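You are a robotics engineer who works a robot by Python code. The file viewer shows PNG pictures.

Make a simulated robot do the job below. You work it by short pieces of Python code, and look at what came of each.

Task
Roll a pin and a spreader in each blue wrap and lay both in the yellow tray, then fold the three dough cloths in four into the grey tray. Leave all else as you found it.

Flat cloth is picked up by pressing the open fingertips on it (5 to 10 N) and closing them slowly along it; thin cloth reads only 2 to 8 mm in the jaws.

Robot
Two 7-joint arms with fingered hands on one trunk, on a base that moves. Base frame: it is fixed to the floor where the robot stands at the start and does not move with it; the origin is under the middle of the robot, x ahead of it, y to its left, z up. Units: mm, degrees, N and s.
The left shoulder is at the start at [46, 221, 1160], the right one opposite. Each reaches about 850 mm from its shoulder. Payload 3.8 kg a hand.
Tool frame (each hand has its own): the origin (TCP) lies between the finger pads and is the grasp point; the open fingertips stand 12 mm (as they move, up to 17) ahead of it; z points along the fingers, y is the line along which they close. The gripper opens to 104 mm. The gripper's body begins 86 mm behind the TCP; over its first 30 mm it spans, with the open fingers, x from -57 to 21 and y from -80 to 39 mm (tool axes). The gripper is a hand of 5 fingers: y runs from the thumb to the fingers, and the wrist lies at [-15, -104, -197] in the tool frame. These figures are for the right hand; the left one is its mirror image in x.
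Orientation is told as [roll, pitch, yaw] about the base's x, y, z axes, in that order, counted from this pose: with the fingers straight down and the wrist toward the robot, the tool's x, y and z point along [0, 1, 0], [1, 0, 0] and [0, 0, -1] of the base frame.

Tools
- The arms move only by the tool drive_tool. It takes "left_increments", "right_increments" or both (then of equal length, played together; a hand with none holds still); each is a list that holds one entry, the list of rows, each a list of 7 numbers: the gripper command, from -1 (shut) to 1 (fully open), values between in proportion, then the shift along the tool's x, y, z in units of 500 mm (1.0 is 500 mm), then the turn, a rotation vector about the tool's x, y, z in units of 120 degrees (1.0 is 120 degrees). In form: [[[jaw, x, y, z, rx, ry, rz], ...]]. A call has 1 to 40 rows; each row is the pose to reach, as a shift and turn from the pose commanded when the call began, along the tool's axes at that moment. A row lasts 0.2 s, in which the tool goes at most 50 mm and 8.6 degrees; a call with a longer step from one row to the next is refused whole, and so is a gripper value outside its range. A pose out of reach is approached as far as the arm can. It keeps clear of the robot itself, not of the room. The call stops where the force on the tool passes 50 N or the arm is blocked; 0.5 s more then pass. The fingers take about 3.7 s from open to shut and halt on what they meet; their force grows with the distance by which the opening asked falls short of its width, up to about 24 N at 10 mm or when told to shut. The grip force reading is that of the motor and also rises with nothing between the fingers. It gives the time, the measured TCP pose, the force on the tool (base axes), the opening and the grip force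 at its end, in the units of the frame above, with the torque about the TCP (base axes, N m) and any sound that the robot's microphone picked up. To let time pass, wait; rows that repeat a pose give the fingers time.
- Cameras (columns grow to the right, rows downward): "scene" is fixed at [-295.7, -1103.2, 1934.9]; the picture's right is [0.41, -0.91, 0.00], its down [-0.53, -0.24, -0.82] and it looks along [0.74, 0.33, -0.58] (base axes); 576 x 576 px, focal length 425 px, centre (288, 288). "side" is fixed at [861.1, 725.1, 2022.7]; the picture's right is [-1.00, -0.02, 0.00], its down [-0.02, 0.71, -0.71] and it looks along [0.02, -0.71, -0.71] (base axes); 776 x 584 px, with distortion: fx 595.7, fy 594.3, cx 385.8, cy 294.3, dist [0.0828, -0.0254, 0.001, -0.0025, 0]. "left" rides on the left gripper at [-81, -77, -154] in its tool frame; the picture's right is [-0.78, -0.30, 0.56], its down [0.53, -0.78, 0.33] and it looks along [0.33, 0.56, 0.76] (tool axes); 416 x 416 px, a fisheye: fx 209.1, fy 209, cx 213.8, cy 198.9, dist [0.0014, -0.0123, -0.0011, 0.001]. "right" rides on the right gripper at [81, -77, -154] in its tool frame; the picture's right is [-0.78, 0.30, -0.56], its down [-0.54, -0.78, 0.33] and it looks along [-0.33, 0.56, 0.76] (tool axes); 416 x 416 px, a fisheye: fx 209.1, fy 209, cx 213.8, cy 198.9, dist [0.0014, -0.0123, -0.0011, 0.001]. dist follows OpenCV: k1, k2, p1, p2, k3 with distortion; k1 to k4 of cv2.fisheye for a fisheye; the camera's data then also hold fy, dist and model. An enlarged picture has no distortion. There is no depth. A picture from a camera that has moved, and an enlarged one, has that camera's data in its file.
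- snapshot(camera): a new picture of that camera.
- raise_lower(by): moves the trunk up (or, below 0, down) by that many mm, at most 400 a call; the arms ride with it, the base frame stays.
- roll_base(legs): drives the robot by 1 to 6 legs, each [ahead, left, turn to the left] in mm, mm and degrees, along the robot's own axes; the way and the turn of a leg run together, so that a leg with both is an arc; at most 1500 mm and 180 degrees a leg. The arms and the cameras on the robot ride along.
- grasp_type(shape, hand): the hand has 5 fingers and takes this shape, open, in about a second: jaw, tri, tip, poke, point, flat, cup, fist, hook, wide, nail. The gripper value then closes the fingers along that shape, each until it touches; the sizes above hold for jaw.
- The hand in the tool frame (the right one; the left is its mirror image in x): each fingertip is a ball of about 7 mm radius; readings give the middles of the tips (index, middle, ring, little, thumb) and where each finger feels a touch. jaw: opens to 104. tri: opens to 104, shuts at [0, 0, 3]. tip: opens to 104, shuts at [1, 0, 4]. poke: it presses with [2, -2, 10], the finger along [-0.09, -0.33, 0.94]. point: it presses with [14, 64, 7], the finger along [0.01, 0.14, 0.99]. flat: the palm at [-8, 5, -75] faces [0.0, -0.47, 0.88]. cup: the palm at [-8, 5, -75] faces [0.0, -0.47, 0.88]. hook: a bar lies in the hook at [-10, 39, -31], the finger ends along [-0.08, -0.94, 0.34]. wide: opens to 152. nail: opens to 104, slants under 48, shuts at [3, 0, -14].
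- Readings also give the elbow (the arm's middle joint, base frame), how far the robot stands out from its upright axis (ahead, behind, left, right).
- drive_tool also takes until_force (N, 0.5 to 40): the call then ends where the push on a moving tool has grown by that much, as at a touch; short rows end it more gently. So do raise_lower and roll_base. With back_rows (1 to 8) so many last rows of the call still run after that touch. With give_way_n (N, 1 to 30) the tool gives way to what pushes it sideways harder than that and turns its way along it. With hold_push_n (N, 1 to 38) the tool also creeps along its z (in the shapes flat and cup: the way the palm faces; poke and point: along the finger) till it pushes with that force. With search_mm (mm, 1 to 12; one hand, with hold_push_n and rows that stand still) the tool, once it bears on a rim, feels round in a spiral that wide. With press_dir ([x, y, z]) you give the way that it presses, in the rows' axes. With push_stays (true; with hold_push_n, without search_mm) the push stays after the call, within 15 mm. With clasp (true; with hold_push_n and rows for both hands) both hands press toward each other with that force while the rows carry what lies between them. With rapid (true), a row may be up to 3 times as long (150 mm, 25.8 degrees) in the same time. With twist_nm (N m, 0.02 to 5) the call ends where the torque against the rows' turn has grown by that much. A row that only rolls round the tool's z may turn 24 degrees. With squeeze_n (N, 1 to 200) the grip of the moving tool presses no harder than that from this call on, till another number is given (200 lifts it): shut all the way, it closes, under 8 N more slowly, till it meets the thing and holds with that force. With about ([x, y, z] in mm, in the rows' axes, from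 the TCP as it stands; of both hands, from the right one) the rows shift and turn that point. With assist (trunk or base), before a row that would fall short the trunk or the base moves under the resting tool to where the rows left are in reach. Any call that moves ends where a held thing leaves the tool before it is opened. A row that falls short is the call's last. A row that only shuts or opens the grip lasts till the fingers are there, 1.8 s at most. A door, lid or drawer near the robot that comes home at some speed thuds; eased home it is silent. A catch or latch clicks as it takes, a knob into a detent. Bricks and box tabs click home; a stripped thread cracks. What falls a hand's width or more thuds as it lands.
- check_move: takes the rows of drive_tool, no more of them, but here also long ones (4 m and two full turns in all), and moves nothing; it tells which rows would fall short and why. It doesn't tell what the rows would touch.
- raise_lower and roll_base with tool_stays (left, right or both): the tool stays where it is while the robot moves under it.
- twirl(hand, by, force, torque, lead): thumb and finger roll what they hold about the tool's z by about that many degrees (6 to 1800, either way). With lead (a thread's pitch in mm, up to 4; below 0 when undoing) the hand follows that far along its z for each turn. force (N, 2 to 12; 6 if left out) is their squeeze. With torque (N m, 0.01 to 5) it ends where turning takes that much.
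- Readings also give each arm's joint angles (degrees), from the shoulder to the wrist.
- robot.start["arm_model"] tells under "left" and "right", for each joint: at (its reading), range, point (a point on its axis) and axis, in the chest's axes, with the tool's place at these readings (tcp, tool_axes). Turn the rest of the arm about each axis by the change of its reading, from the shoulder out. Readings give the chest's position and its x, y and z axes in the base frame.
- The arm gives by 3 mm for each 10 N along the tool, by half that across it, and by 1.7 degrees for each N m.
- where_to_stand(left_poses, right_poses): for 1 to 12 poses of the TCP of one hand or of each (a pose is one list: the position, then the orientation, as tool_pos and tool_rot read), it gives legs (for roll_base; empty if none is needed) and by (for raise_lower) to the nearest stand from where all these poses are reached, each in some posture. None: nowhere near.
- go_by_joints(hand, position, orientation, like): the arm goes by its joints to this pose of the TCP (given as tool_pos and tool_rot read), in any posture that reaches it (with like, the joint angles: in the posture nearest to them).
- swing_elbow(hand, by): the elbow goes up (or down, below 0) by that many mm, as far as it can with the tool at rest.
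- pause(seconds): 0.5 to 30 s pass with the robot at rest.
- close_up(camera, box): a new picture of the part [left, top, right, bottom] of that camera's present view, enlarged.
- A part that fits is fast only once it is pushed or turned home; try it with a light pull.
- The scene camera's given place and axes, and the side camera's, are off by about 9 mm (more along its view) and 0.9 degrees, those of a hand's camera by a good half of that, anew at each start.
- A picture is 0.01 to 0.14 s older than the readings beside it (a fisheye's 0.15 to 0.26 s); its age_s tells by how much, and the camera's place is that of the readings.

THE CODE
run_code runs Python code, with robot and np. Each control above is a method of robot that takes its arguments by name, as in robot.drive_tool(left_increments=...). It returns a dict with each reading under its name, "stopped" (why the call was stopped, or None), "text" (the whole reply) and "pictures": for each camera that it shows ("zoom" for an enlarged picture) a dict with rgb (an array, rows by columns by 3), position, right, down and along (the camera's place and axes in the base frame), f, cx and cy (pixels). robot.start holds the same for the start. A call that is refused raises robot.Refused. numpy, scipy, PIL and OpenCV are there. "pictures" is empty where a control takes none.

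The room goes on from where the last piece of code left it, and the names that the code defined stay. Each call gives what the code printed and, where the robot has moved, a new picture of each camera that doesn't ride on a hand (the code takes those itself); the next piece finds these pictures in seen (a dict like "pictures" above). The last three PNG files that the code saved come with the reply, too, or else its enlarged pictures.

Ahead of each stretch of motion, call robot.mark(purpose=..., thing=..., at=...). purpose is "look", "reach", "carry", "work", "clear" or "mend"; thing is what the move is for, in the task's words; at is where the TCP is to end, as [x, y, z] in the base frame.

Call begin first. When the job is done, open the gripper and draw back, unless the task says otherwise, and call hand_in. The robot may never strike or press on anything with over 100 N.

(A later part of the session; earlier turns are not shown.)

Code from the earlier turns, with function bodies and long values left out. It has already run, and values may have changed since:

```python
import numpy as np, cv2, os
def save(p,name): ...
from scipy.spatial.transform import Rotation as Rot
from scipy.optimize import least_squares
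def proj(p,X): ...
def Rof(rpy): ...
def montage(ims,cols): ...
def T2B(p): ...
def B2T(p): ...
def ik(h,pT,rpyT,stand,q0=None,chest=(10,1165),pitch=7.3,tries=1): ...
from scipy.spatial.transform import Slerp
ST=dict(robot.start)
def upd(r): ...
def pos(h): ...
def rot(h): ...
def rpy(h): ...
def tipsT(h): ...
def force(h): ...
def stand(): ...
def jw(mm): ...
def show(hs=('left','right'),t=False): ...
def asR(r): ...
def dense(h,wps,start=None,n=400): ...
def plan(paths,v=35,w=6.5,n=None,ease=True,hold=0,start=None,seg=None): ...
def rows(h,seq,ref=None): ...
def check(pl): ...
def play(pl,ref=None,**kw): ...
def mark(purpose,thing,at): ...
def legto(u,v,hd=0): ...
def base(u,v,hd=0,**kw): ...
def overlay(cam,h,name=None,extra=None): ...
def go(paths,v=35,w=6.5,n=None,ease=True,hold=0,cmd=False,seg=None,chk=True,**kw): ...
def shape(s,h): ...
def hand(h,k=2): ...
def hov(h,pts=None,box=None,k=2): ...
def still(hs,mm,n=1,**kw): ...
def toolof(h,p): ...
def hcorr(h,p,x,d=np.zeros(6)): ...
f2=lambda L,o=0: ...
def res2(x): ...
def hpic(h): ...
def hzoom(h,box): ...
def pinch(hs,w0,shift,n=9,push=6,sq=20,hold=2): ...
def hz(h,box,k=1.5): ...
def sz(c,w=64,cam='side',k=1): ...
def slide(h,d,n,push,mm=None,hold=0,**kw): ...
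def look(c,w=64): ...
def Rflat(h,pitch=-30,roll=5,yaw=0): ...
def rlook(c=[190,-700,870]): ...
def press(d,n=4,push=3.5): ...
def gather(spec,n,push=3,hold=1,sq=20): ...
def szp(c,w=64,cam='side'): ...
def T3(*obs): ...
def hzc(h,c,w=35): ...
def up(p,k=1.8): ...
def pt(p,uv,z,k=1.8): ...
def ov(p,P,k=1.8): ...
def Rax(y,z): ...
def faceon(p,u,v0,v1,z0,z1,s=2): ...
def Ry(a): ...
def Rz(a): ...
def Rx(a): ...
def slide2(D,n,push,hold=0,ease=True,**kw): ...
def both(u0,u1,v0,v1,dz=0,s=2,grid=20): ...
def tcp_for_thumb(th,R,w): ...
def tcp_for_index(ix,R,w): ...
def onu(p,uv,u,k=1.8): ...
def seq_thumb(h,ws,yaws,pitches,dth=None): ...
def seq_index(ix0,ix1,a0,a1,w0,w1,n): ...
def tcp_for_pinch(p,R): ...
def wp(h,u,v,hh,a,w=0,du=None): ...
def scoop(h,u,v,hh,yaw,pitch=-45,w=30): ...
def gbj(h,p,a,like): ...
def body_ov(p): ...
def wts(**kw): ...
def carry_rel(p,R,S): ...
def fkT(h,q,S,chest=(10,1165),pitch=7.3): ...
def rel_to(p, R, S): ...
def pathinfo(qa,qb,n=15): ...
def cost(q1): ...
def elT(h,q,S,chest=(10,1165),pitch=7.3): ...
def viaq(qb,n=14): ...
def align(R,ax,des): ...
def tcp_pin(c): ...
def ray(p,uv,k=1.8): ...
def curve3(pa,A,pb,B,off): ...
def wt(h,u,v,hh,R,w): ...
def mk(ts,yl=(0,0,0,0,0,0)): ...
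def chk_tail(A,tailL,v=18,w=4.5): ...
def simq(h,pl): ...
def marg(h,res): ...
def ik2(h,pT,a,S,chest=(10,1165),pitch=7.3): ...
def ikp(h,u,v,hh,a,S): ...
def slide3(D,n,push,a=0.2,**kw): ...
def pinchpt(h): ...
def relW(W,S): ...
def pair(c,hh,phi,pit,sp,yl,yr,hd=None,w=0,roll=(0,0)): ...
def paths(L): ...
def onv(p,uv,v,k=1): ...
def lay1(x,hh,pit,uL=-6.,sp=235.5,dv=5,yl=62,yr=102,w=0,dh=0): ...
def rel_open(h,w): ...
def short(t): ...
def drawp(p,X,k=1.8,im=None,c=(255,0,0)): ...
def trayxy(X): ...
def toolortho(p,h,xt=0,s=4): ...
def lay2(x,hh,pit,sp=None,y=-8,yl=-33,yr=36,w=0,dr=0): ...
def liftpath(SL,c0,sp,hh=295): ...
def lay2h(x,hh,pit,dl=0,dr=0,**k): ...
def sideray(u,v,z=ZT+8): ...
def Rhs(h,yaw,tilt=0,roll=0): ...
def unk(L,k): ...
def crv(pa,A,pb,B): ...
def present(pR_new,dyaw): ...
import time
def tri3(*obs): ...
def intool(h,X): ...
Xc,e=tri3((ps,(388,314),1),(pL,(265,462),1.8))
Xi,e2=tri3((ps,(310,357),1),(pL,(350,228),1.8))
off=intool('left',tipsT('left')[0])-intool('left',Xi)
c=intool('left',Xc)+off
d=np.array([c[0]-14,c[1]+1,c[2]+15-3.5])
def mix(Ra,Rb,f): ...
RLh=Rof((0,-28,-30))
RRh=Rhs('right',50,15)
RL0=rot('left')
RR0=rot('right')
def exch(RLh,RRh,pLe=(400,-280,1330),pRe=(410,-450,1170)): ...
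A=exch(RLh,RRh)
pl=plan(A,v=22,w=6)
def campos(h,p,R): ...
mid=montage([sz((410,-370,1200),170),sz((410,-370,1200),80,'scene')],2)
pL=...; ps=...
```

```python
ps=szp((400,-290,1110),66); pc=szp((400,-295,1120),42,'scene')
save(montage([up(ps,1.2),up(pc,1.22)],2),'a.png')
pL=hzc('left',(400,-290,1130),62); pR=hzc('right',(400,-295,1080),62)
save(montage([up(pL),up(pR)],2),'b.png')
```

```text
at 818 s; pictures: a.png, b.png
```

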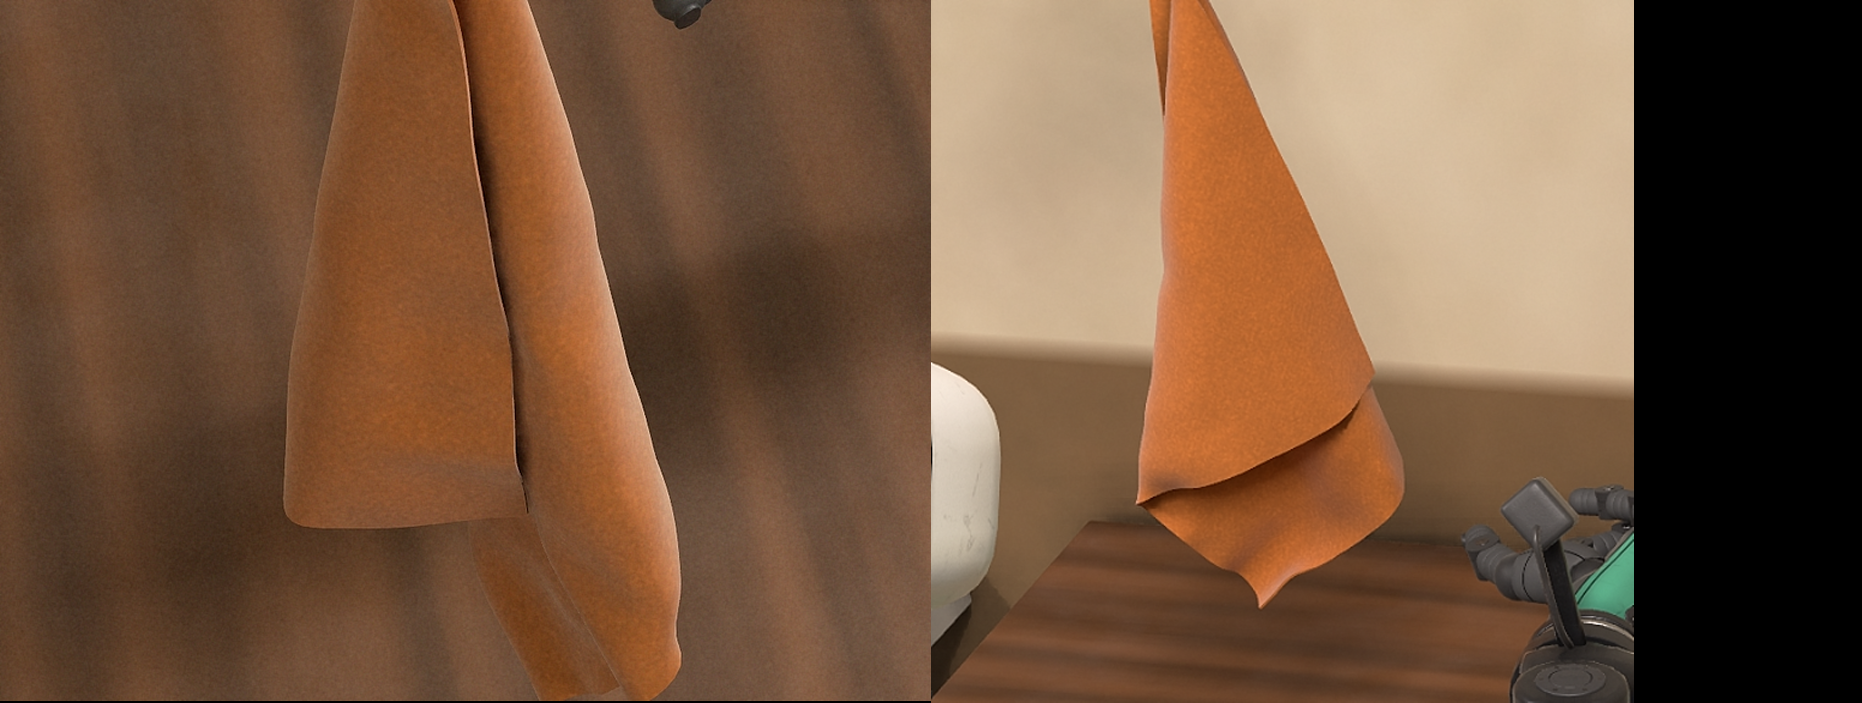

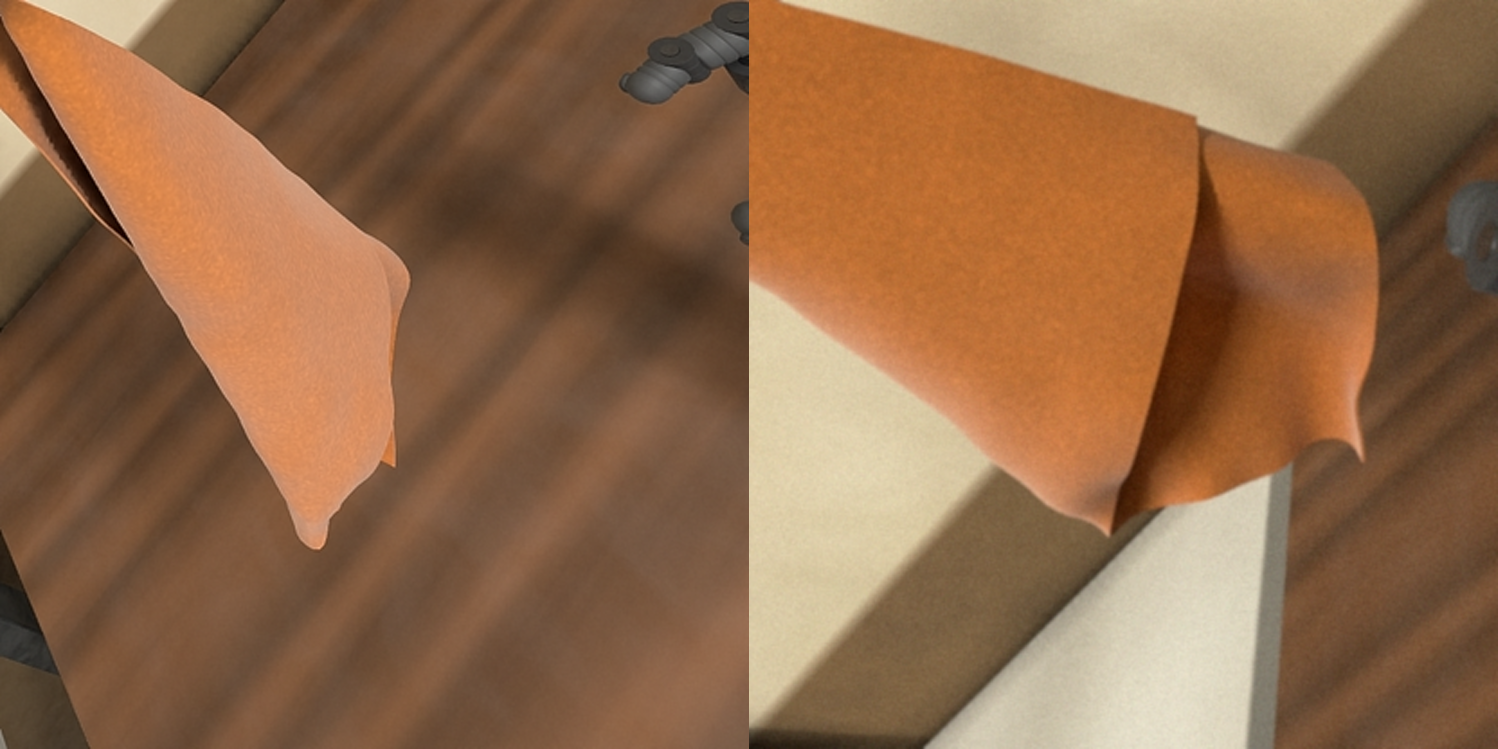

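```python
Xa,e=tri3((pc,(442,377),1.22),(pR,(447,118),1.8)); print('A',Xa.round(0),e,'dist to pinch',np.linalg.norm(Xa-pinchpt('left')).round(0))
print('A left cam?',tri3((pc,(442,377),1.22),(pL,(380,243),1.8)))
fs=unk([(442,377),(428,402),(410,420),(380,435),(300,470),(240,490),(207,503)],1.22); fr=unk([(447,118),(450,170),(440,250),(420,340),(385,465),(362,535)],1.8)
F1=crv(pc,fs,pR,fr); print()
rs=unk([(473,475),(465,510),(430,535),(370,565),(332,605)],1.22); rr=unk([(470,135),(530,150),(590,170),(622,210),(630,280),(622,340),(607,400),(612,460)],1.8)
F2=crv(pc,rs,pR,rr); print()
print('far corner',tri3((ps,(527,512),1.2),(pL,(135,250),1.8)))
print(B2T(pR['position']).round(0),pinchpt('left').round(0))
Xi,e=tri3((pc,(655,502),1.22),(hpic('right'),(400,378),1.8)); print(Xi.round(0),tipsT('right')[0].round(0),e)
Xi,e=tri3((pc,(548,541),1.22),(hpic('right'),(367,487),1.8)); print(Xi.round(0),tipsT('right')[4].round(0),e)
```

```text
A [ 393. -345. 1120.] [4.9, 4.9] dist to pinch 217.0
A left cam? (array([ 379.15, -334.34, 1114.79]), [12.8, 12.8])
[ 391. -342. 1117.] 0.2
[ 371. -342. 1114.] 0.7
[ 356. -338. 1110.] 0.5
[ 352. -323. 1103.] 0.0
[ 338. -285. 1088.] 0.0
[ 347. -247. 1074.] 3.9
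[ 364. -221. 1063.] 10.8

[ 403. -343. 1055.] 0.4
[ 349. -361. 1066.] 0.2
[ 321. -354. 1067.] 0.2
[ 352. -304. 1028.] 0.0
[ 387. -259.  994.] 12.0

far corner (array([ 411.32, -238.97, 1140.  ]), [21.2, 21.2])
[ 183. -503. 1178.] [ 401. -280. 1326.]
[ 321. -469. 1100.] [ 360. -455. 1084.] [5.9, 5.9]
[ 330. -408. 1067.] [ 314. -418. 1085.] [4.1, 4.1]
at 818 s; pictures: none, as the robot has not moved
```

```python
qL=hzc('left',(400,-340,1085),26); save(up(qL,2.2),'a.png')
print('A',tri3((pL,(380,245),1.8),(pR,(447,118),1.8)))
print('fold',tri3((pL,(318,548),1.8),(pR,(362,535),1.8)))
print('bottom',tri3((pL,(395,466),1.8),(pR,(612,460),1.8)))
o,d=ray(pR,(447,118)); 
for t in np.arange(240,360,15):
    X=o+d/np.linalg.norm(d)*t; print(X.round(0),np.linalg.norm(X-pinchpt('left')).round(0),((proj(pL,T2B(X))[0]+.5)*1.8).round(0))
```

```text
A (array([ 383.05, -336.71, 1116.45]), [18.1, 18.1])
fold (array([ 355.51, -223.31, 1064.21]), [5.5, 5.5])
bottom (array([ 372.34, -265.28,  999.83]), [7.4, 7.4])
[ 373. -365. 1128.] 217.0 [422. 144.]
[ 385. -356. 1125.] 216.0 [382. 147.]
[ 397. -347. 1122.] 215.0 [345. 150.]
[ 409. -339. 1119.] 216.0 [311. 153.]
[ 421. -330. 1116.] 217.0 [279. 155.]
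[ 433. -321. 1113.] 220.0 [250. 158.]
[ 444. -313. 1110.] 223.0 [223. 160.]
[ 456. -304. 1107.] 228.0 [197. 162.]
at 818 s; pictures: a.png
```

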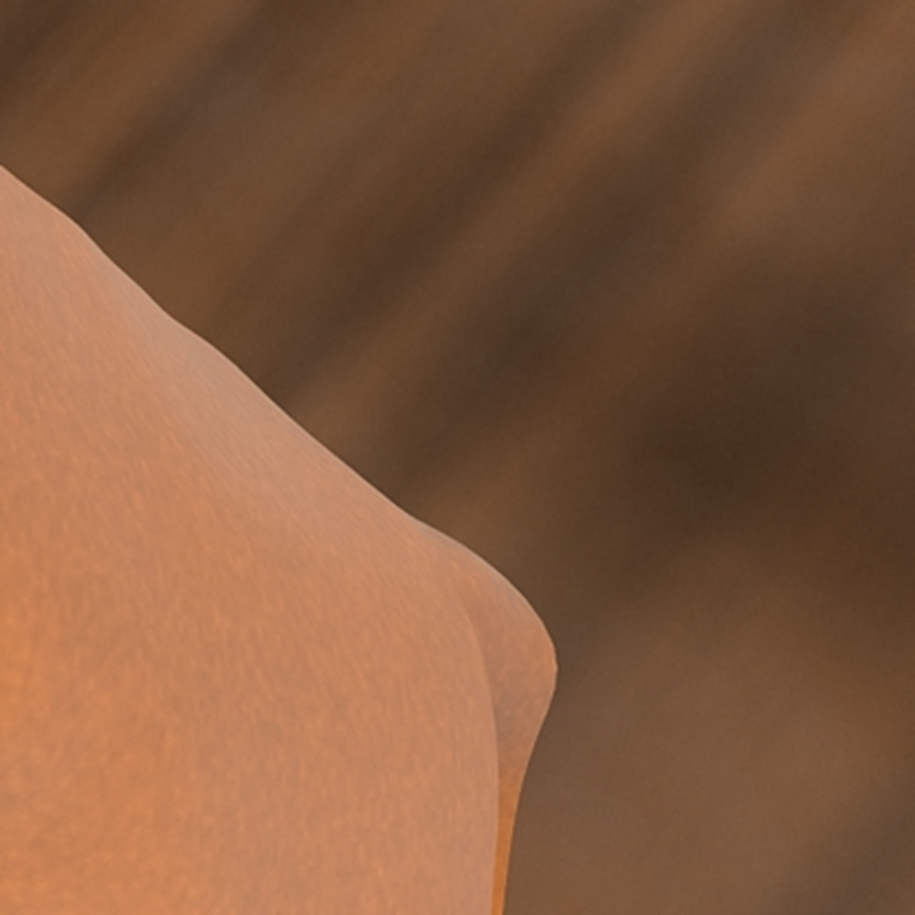

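```python
def enh(im,lo=1,hi=99):
    g=im.astype(float); m=(g[...,0]>1.25*g[...,2]+10)&(g[...,0]>150); o=np.zeros_like(g)
    for c in range(3):
        a,b=np.percentile(g[...,c][m],[lo,hi]); o[...,c]=np.clip((g[...,c]-a)/(b-a)*200+40,0,255)
    return o.astype(np.uint8)
qL=hzc('left',(410,-335,1110),36); qR=hzc('right',(405,-340,1115),35)
save(montage([enh(up(qL)),enh(up(qR))],2),'a.png')
qc=szp((400,-340,1115),16,'scene'); ps2=szp((400,-270,1150),130); pc2=szp((400,-290,1150),60,'scene')
save(montage([enh(qc['rgb']),ps2['rgb'],pc2['rgb']],3)[:,:1930],'b.png')
```

```text
at 818 s; pictures: a.png, b.png
```

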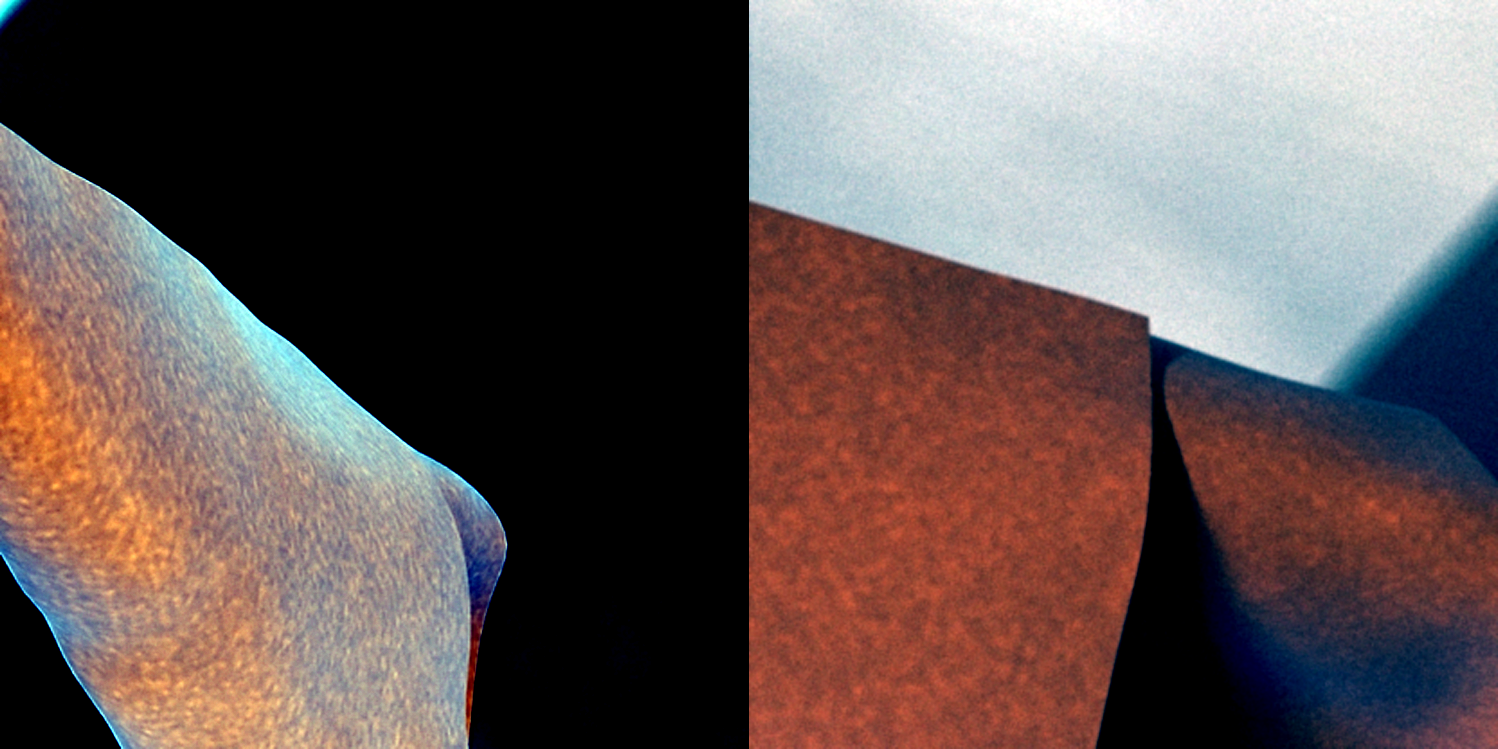

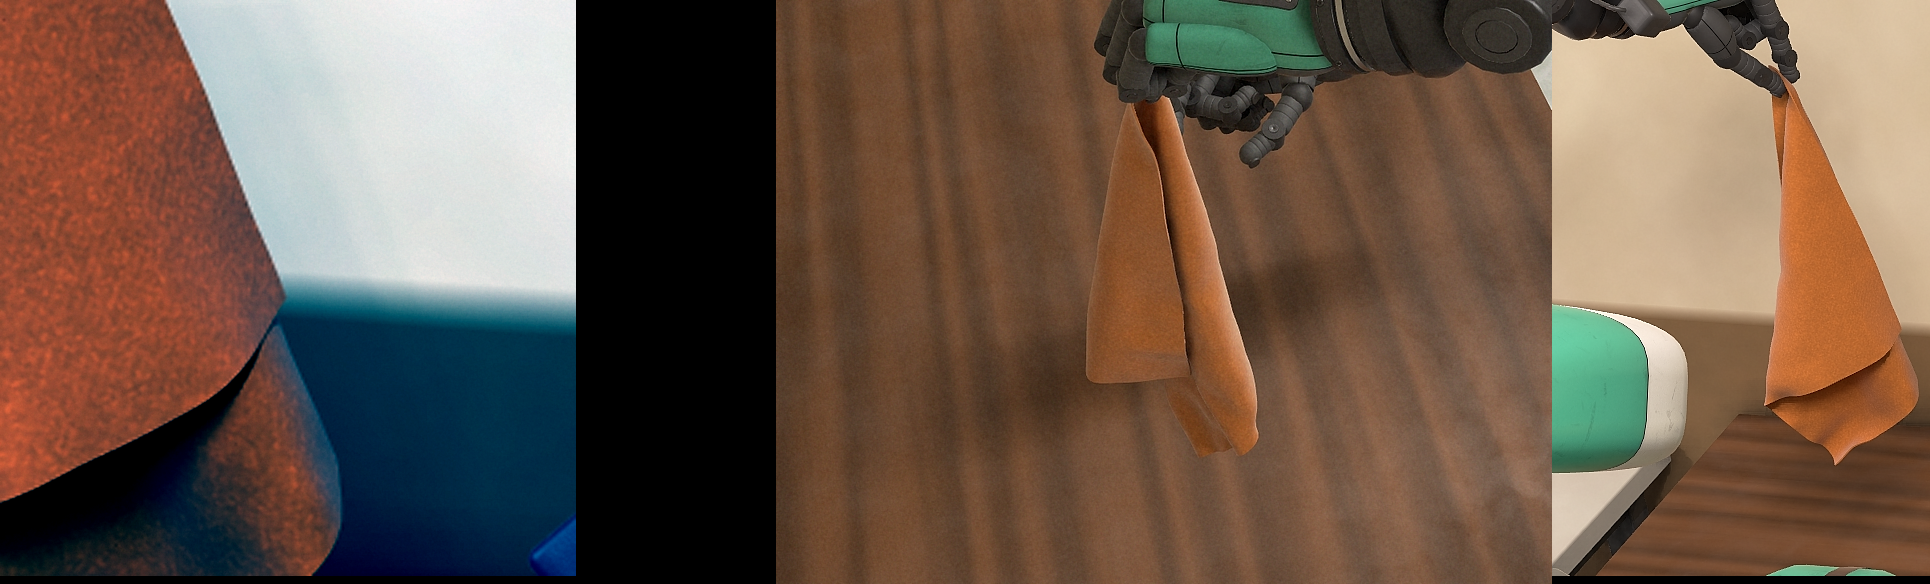

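```python
def rayk(p,uv,k): o,d=ray(p,uv,k); return o,d/np.linalg.norm(d)
def gap(r1,r2,off):
    (o1,d1),(o2,d2)=r1,r2; o1=o1+off; n=np.cross(d1,d2); return (o2-o1)@n/np.linalg.norm(n)
fL=hpic('left'); fR=hpic('right')
pairs=[(rayk(pL,(318,548),1.8),rayk(pR,(362,535),1.8)),(rayk(pL,(395,466),1.8),rayk(pR,(612,460),1.8))]
known=[(rayk(pL,(648,82),1.8),tipsT('right')[0]),(rayk(fL,(714,493),1.8),tipsT('right')[4])]
def f(off):
    r=[gap(a,b,off) for a,b in pairs]
    for (o,d),X in known: w=X-(o+off); r+=list(w-d*(w@d))
    return np.r_[r,0.15*off]
s=least_squares(f,np.zeros(3)); offLR=s.x; print(offLR.round(1),s.fun.round(1))
def crv2(pa,A,ka,pb,B,kb,offb):
    B=np.array(B,float); Bd=np.concatenate([np.linspace(B[i],B[i+1],15) for i in range(len(B)-1)]); RB=[rayk(pb,b,kb) for b in Bd]; out=[]
    for a in A:
        o,d=rayk(pa,a,ka); c=[]
        for (o2,d2) in RB:
            o2=o2+offb; t,*_=np.linalg.lstsq(np.c_[d,-d2],o2-o,rcond=None); c.append((np.linalg.norm(o+d*t[0]-o2-d2*t[1]),o+d*t[0]))
        e,X=min(c,key=lambda t:t[0]); out.append(X); print(a,X.round(0),round(e,1))
    return np.array(out)
le=[(200,95),(265,140),(320,195),(365,238),(385,258),(392,300),(393,360),(392,425),(378,467),(345,500),(330,520),(320,548)]
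G=crv2(pR,[(447,118),(449,145),(450,175),(446,215),(437,265),(420,340),(400,410),(385,465),(362,535)],1.8,pL,le,1.8,offLR)
print(); G2=crv2(pR,[(590,170),(622,210),(630,280),(622,340),(607,400),(612,460)],1.8,pL,[(370,238),(395,255),(410,280),(398,320),(394,380),(395,466)],1.8,offLR)
print('real',tri3((ps2,(424,457),1),(pc2,(284,465),1)),tri3((ps2,(476,452),1),(pc2,(214,406),1)))
```

```text
[10.8 -2.5 12.9] [-2.   1.6  0.7 -0.4  0.4 -0.   0.3 -0.1  1.6 -0.4  1.9]
(447, 118) [ 419. -331. 1117.] 0.4
(449, 145) [ 409. -330. 1113.] 0.5
(450, 175) [ 399. -328. 1109.] 0.2
(446, 215) [ 386. -326. 1106.] 0.1
(437, 265) [ 379. -315. 1100.] 0.3
(420, 340) [ 370. -296. 1092.] 0.3
(400, 410) [ 362. -277. 1085.] 0.6
(385, 465) [ 362. -255. 1076.] 0.2
(362, 535) [ 363. -221. 1063.] 1.9

(590, 170) [ 418. -340. 1066.] 7.8
(622, 210) [ 411. -337. 1050.] 0.0
(630, 280) [ 399. -323. 1035.] 0.2
(622, 340) [ 395. -302. 1023.] 0.1
(607, 400) [ 387. -284. 1015.] 0.9
(612, 460) [ 382. -265.  999.] 0.4
real (array([ 387.52, -258.91,  978.07]), [0.8, 0.8]) (array([ 363.92, -215.33, 1047.11]), [1.5, 1.5])
at 818 s; pictures: none, as the robot has not moved
```

```python
def unit(a): a=np.array(a,float); return a/np.linalg.norm(a)
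pinR=pinchpt('left')+offLR
dAC=unit(pinR-G[0]); dAB=unit(G[3]-G[0]); dAB=unit(dAB-dAC*(dAB@dAC)); print(dAC.round(2),dAB.round(2))
def gripR(al,dAB=dAB,dAC=dAC,tw=0):
    a=np.radians(al); z=np.cos(a)*dAB+np.sin(a)*dAC; x=-np.sin(a)*dAB+np.cos(a)*dAC; return np.c_[x,np.cross(z,x),z]
Pg=G[0]+16*dAB+14*dAC; RL1=rot('left'); pl0=pos('left'); pin0=pinchpt('left')
def pres(pin,dy,al=45):
    M=Rz(dy); Rl=M@RL1; wl=(tcp_for_pinch(pin,Rl),Rl,0); T=lambda X: np.array(pin)+offLR+M@(X-pin0-offLR)
    Rr=M@Rz(-12)@gripR(al); return wl,tcp_for_pinch(T(Pg),Rr),Rr,T
for pin,dy in[((285,-290,1335),-70),((270,-310,1335),-80),((300,-300,1335),-60),((260,-330,1335),-90)]:
    wl,tg,Rr,T=pres(pin,dy); pre=tg-Rr[:,2]*55-Rr[:,1]*10
    print(pin,dy,tg.round(0),'az',np.degrees(np.arctan2(Rr[1,2],Rr[0,2])).round(0),'el',np.degrees(np.arcsin(Rr[2,2])).round(0),'wrist',(tg+Rr@[-15,-104,-197]).round(0),short(check(plan({'left':[wl,wl],'right':[(pre,Rr,34),(tg,Rr,24)]}))))
```

```text
[-0.03  0.21  0.98] [-0.97  0.21 -0.08]
(285, -290, 1335) -70 [ 253. -302. 1135.] az 75.0 el 39.0 wrist [ 111. -429. 1020.] ['ok']
(270, -310, 1335) -80 [ 237. -314. 1135.] az 65.0 el 39.0 wrist [  75. -415. 1020.] ['left hand would fall short: row 14, 15, 16 (row 14: the arm is stretched; short by 1.0 mm and 4.0 degrees; the last pose is in reach with the trunk moved by 50.0 mm']
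(300, -300, 1335) -60 [ 270. -319. 1135.] az 85.0 el 39.0 wrist [ 152. -469. 1020.] ['ok']
(260, -330, 1335) -90 [ 228. -326. 1135.] az 55.0 el 39.0 wrist [  50. -398. 1020.] ['left hand would fall short: row 14, 15, 16, 17, 18 (row 14: the arm is stretched; short by 1.0 mm and 3.0 degrees; the last pose is in reach with the trunk moved by 200.0']
at 818 s; pictures: scene, side
```

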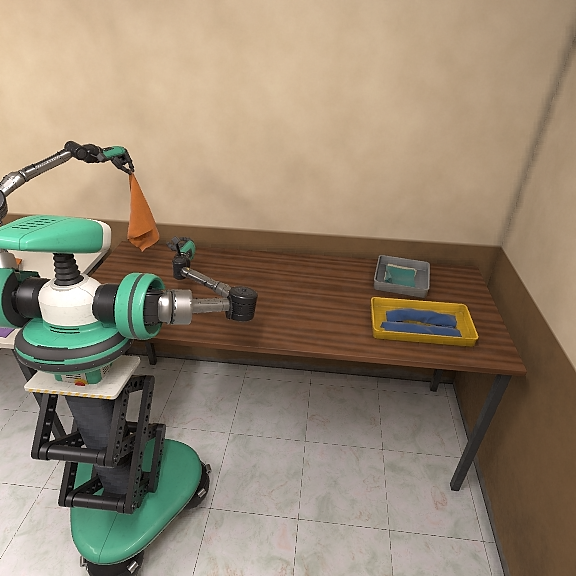

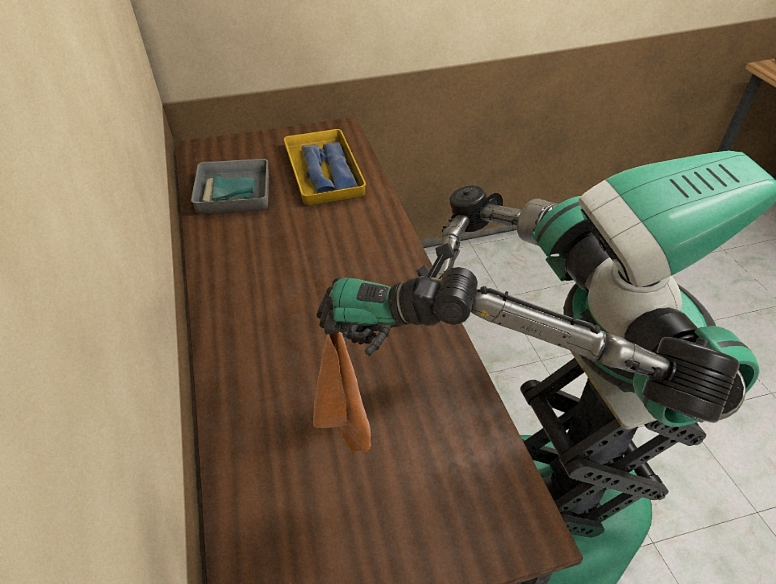

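```python
wl,tg,Rr,Tm=pres((285,-290,1335),-70); pre=tg-Rr[:,2]*60-Rr[:,1]*14
mark('reach','orange dough cloth (second corner)',tg)
pR_old=pR
go({'left':[(0.5*(pos('left')+wl[0])+[0,10,0],mix(rot('left'),wl[1],0.5),0),wl],'right':[(np.array([275,-410,1088.]),mix(rot('right'),Rr,0.6),38),(pre,Rr,34)]},v=14,w=4,squeeze_n=5); show(['left','right'])
time.sleep(3.5)
Ap=Tm(G[0]); print(Ap.round(0))
pR=hzc('right',Ap,62); pL=hzc('left',Ap-offLR,45); pc=szp(Ap-[0,0,18],24,'scene'); ps=szp(Ap-[0,0,18],70)
save(montage([up(pL),up(pR)],2),'a.png'); save(montage([ps['rgb'],pc['rgb']],2),'b.png')
```

```text
t 822.7 stopped None stand [-258.3 -328.4    0.7]
  left [ 285.4 -288.7 1338.3] [ -0.3 -28.2 -99.8] F [ 0.1  0.1 -0.7] w 0.0 gf 4.8 elb [  52.  -82. 1294.] q [122, 10, -67, 22, 141, -102, -59]
  right [ 227.7 -344.8 1100.4] [130.3  11.7  -5.6] F [0.1 1.7 0.2] w 35.4 gf 0.1 elb [-177. -646.  886.] q [7, 22, -25, 123, -19, 0, 166]
   left joints allow a turn about the tool's z of: [0.0, -160.0] | right joints allow a turn about the tool's z of: [40.0, -40.0] | stops so far: 2, the hardest at 69 N
[ 252. -316. 1125.]
at 827 s; pictures: scene, side, a.png, b.png
```

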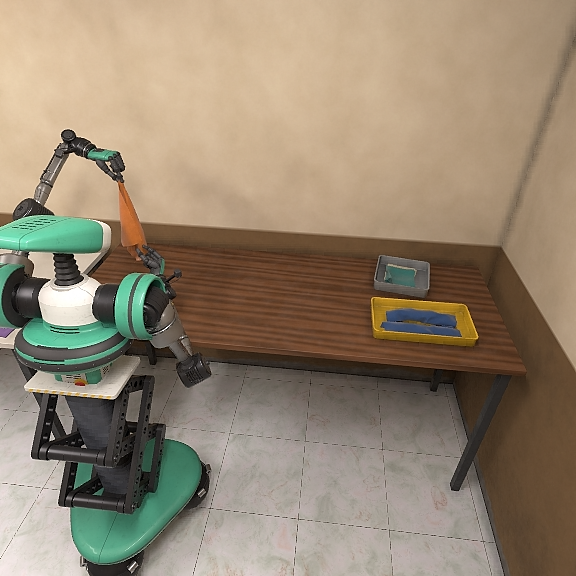

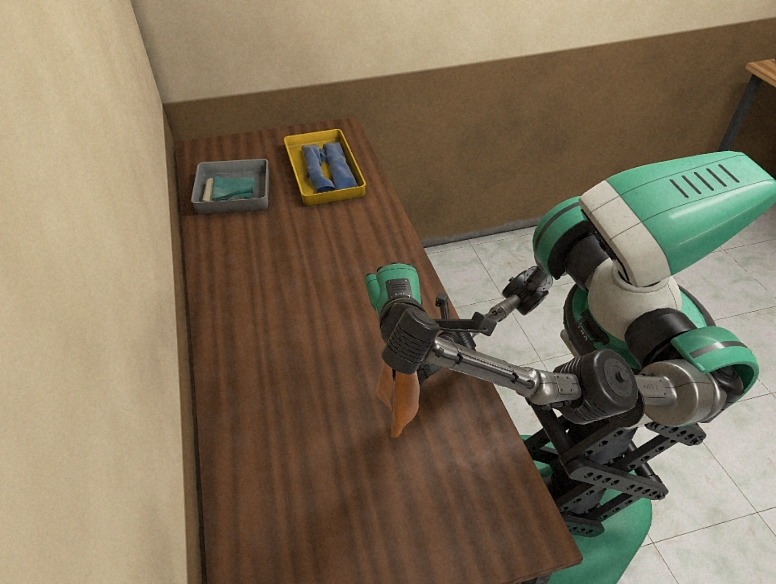

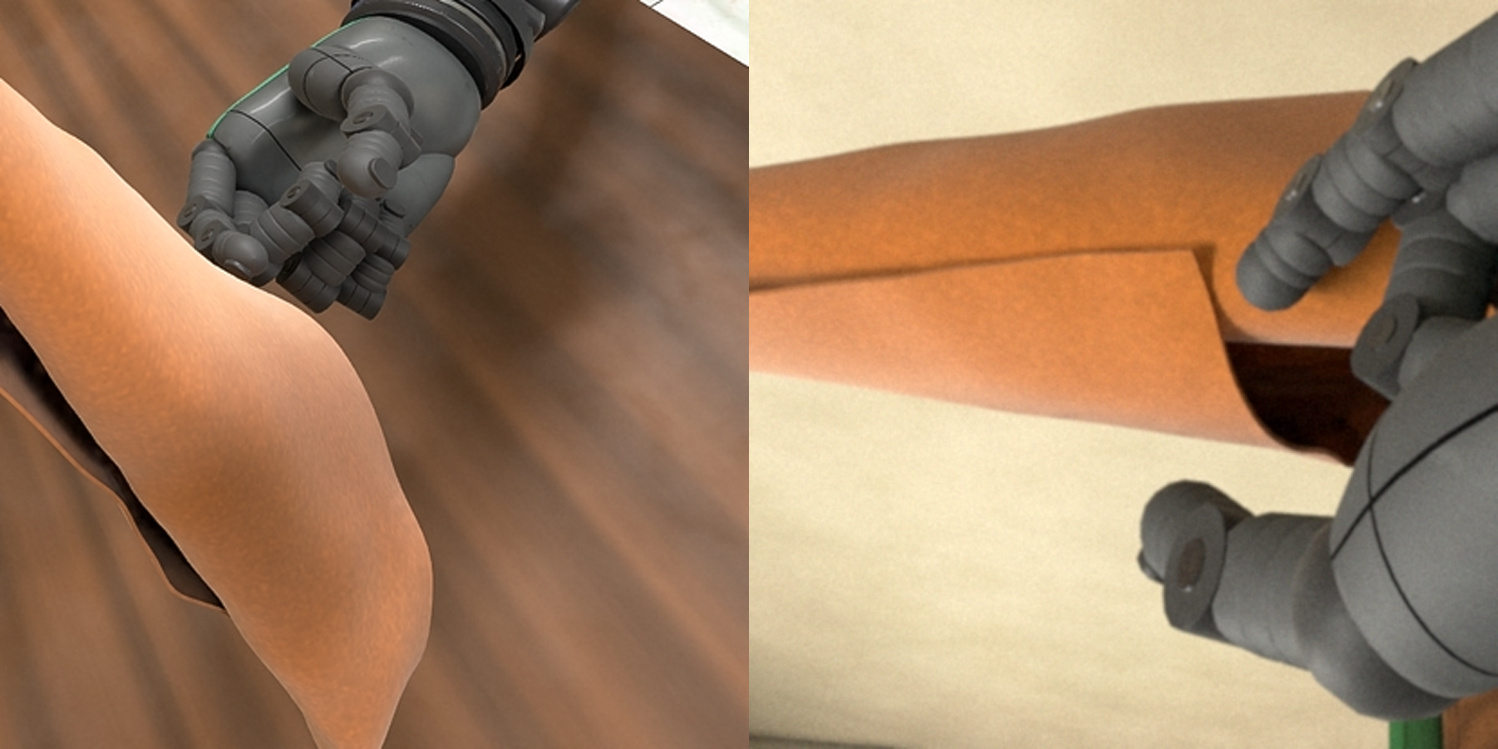

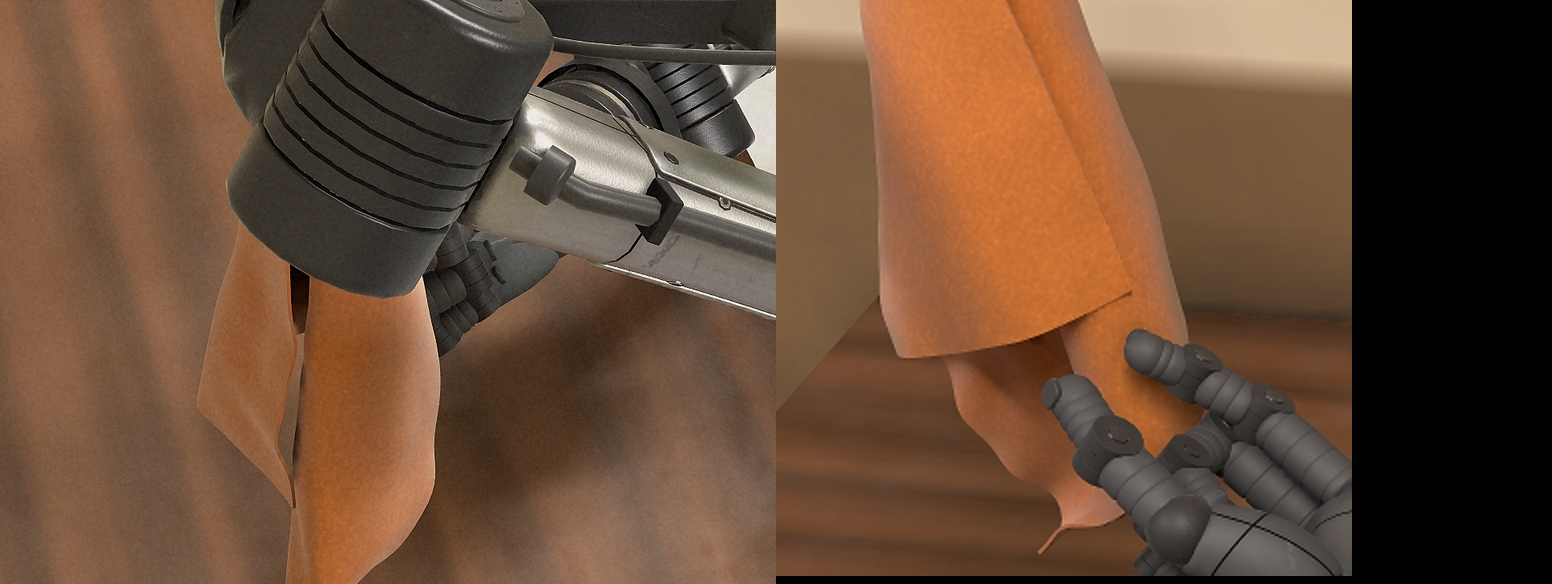

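```python
def caloff(p,obs):
    def f(off):
        r=[]
        for uv,k,X in obs: o,d=rayk(p,uv,k); w=X-(o+off); r+=list(w-d*(w@d))
        return np.r_[r,0.02*off]
    s=least_squares(f,np.zeros(3)); return s.x,s.fun.round(1)
offS,rs=caloff(pc,[((366,350),1,tipsT('right')[0]),((296,398),1,tipsT('right')[4])]); print(offS.round(1),rs)
a=drawp(pR,[tipsT('right')[0],tipsT('right')[4]])
def show3(G): 
    for X in G: print('   tool',intool('right',X))
print('bottom edge'); G=crv2(pR,[(441,249),(455,280),(470,325),(485,375),(510,418),(550,447),(600,463)],1.8,pc,[(356,291),(330,304),(290,324),(250,340),(200,352),(150,358),(122,357)],1,offS); show3(G)
print('partner edge'); H=crv2(pR,[(441,249),(340,250),(200,268),(50,286)],1.8,pc,[(356,291),(330,230),(295,150),(262,75),(235,10)],1,offS); show3(H)
print('fold silhouette'); 
print(intool('right',B2T(pR['position']).ravel()),intool('right',B2T(pc['position']).ravel()+offS))
save(a,'a.png')
```

```text
[ 0.5 -4.5  8.7] [-0.  -0.5 -0.5  0.   0.5  0.5  0.  -0.1  0.2]
bottom edge
(441, 249) [ 261. -339. 1114.] 0.1
(455, 280) [ 258. -333. 1112.] 0.3
(470, 325) [ 253. -325. 1109.] 0.4
(485, 375) [ 247. -317. 1106.] 0.3
(510, 418) [ 245. -304. 1102.] 0.1
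(550, 447) [ 248. -287. 1095.] 0.2
(600, 463) [ 260. -260. 1084.] 0.1
   tool [ 9.4 28.7 20.1]
   tool [ 3.5 25.8 22.2]
   tool [-4.1 20.8 25. ]
   tool [-12.5  15.1  28.7]
   tool [-24.1  12.7  34.5]
   tool [-40.7  16.   43.9]
   tool [-65.1  26.3  59.8]
partner edge
(441, 249) [ 260. -339. 1114.] 1.3
(340, 250) [ 262. -335. 1135.] 0.1
(200, 268) [ 260. -330. 1164.] 0.1
(50, 286) [ 259. -324. 1198.] 0.1
   tool [ 9.6 28.4 19.6]
   tool [22.7 25.8 36.1]
   tool [41.2 17.3 58.1]
   tool [62.2  8.4 84.1]
fold silhouette
[  81.   -75.7 -154.4] [  974.3 -1437.1  -279.1]
at 827 s; pictures: a.png
```

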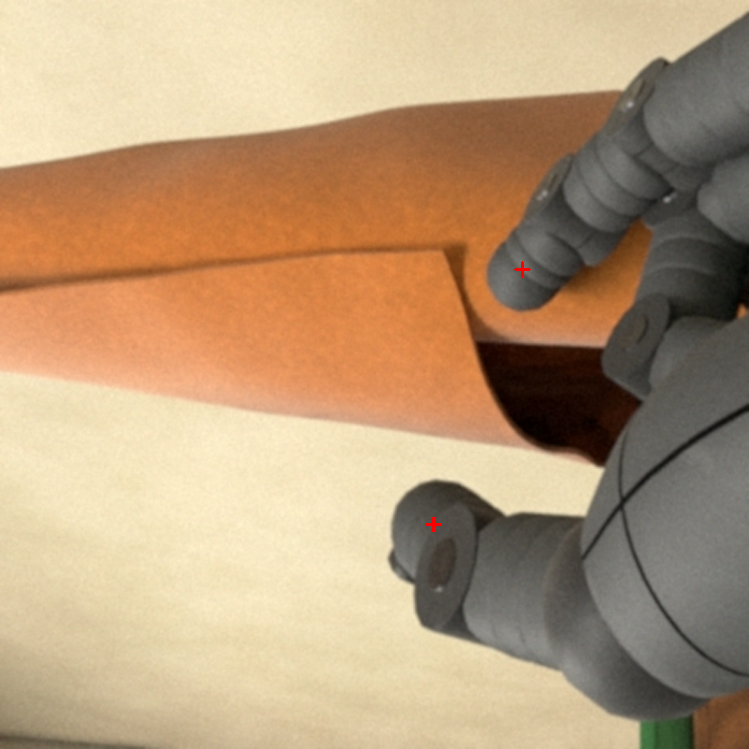

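```python
print(tipsT('right')[0].round(0),intool('right',tipsT('right')[0]),rot('right').round(2).tolist())
RRp=rot('right')
def wi(I,daz,w): R=Rz(daz)@RRp; return (tcp_for_index(I,R,w),R,w)
W1=[wi((238,-325,1086),-18,33),wi((253,-307,1086),-28,32),wi((256,-306,1116),-24,32)]
W2=[wi((254,-322,1122),10,20)]
print(short(check(plan({'right':W1}))),short(check(plan({'right':W1+W2}))))
```

```text
[ 252. -344. 1098.] [-0.2 24.4  3.6] [[0.09, 0.97, 0.2], [-0.66, -0.09, 0.75], [0.75, -0.2, 0.63]]
["right hand would fall short: row 4, 5, 6, 7, 8 (row 4: the arm would meet the robot's body; short by 3.0 mm and 2.0 degrees"] ["right hand would fall short: row 4, 5, 6, 7 (row 4: the arm would meet the robot's body; short by 6.0 mm and 3.0 degrees"]
at 828 s; pictures: scene, side
```

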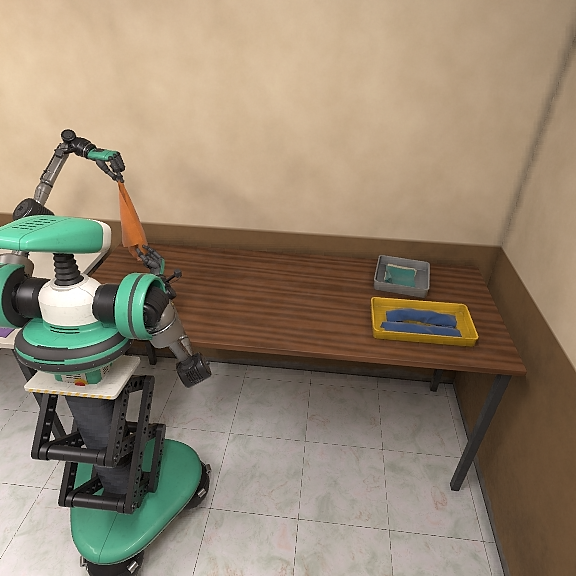

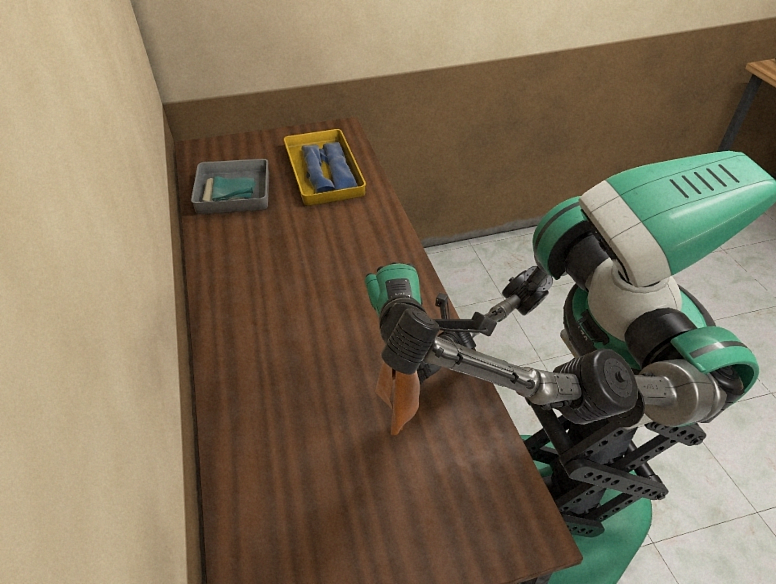

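```python
def wi2(I,daz,dele,roll,w):
    R=Rz(daz)@RRp; ax=unit(np.cross(R[:,2],[0,0,1.])); R=Rot.from_rotvec(np.radians(dele)*ax).as_matrix()@R@Rz(roll); return (tcp_for_index(I,R,w),R,w)
for daz in(-26,-18,-10):
    for dele in(-8,0,12):
        out=[]
        for roll in(-15,0,15):
            W=[wi2((238,-325,1086),daz*.6,dele*.6,roll*.6,33),wi2((253,-307,1086),daz,dele,roll,32),wi2((256,-306,1116),daz,dele,roll,32),wi2((254,-322,1122),10,0,0,20)]
            s=short(check(plan({'right':W}))); out.append('OK' if s==['ok'] else s[0][29:75])
        print(daz,dele,out)
ims=[]
for i in range(4):
    ims.append(hzc('right',Ap,62)['rgb']); time.sleep(0.3)
save(montage(ims,4),'a.png')
```

```text
-26 -8 ['OK', "row 5, 6 (row 5: the arm would meet the robot'", 'OK']
-26 0 ['OK', 'row 4, 5, 6, 7 (row 4: the arm would meet the ', 'OK']
-26 12 ['OK', 'OK', 'OK']
-18 -8 ['OK', 'OK', 'OK']
-18 0 ['OK', "row 4 (row 4: the arm would meet the robot's b", 'OK']
-18 12 ['OK', 'OK', 'OK']
-10 -8 ['OK', 'OK', 'OK']
-10 0 ['OK', 'OK', 'OK']
-10 12 ['OK', 'OK', 'OK']
at 828 s; pictures: scene, side, a.png
```

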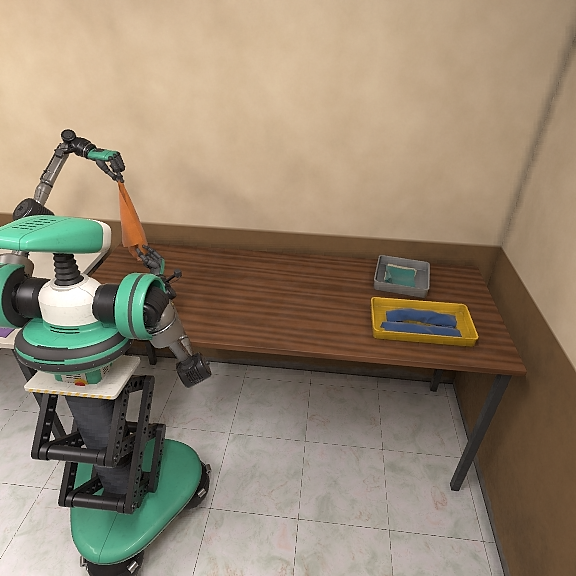

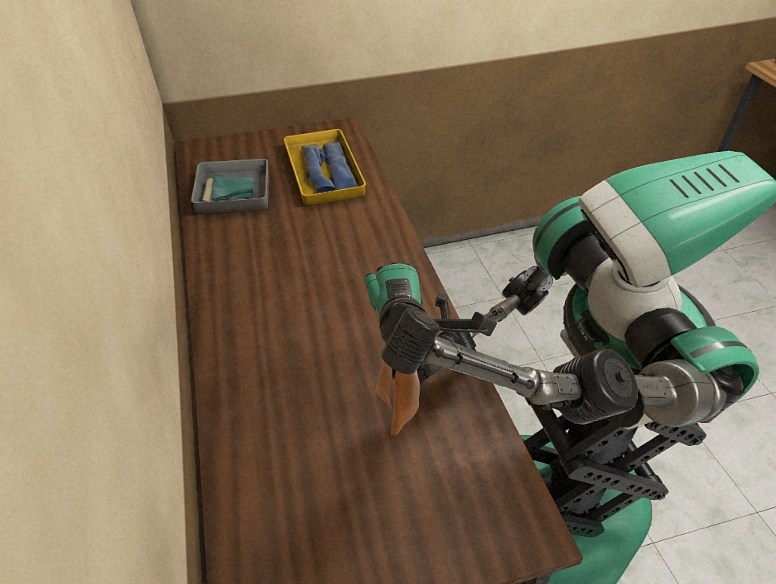

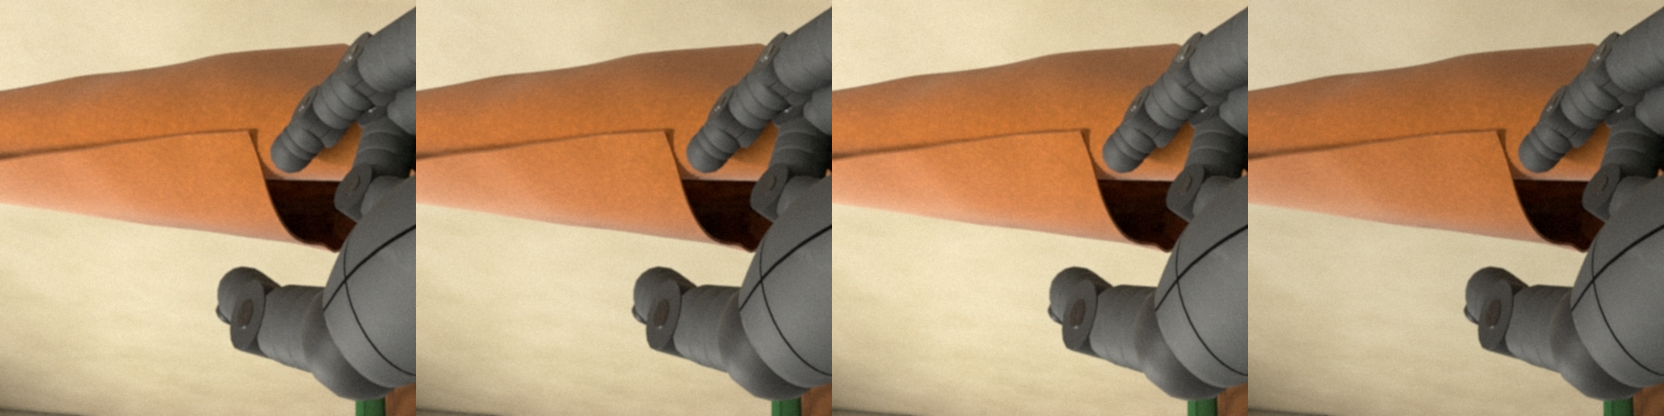

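```python
daz,dele,roll=-24,6,15
W=[wi2((238,-325,1086),daz*.6,dele*.6,roll*.6,33),wi2((253,-307,1087),daz,dele,roll,32),wi2((256,-306,1116),daz,dele,roll,32),wi2((254,-322,1122),10,0,0,20)]
s=short(check(plan({'right':W}))); print(s)
if s==['ok']:
    go({'right':W[:2]},v=10,w=4); show(['right']); print(tipsT('right')[[0,4]].round(0))
    pR=hzc('right',(255,-315,1108),62); pc=szp((255,-315,1100),20,'scene')
    save(montage([up(pR),up(pc,1.3)],2),'a.png')
```

```text
["right hand would fall short: row 4, 5 (row 4: the arm would meet the robot's body; short by 18.0 mm and 5.0 degrees"]
at 828 s; pictures: scene, side
```

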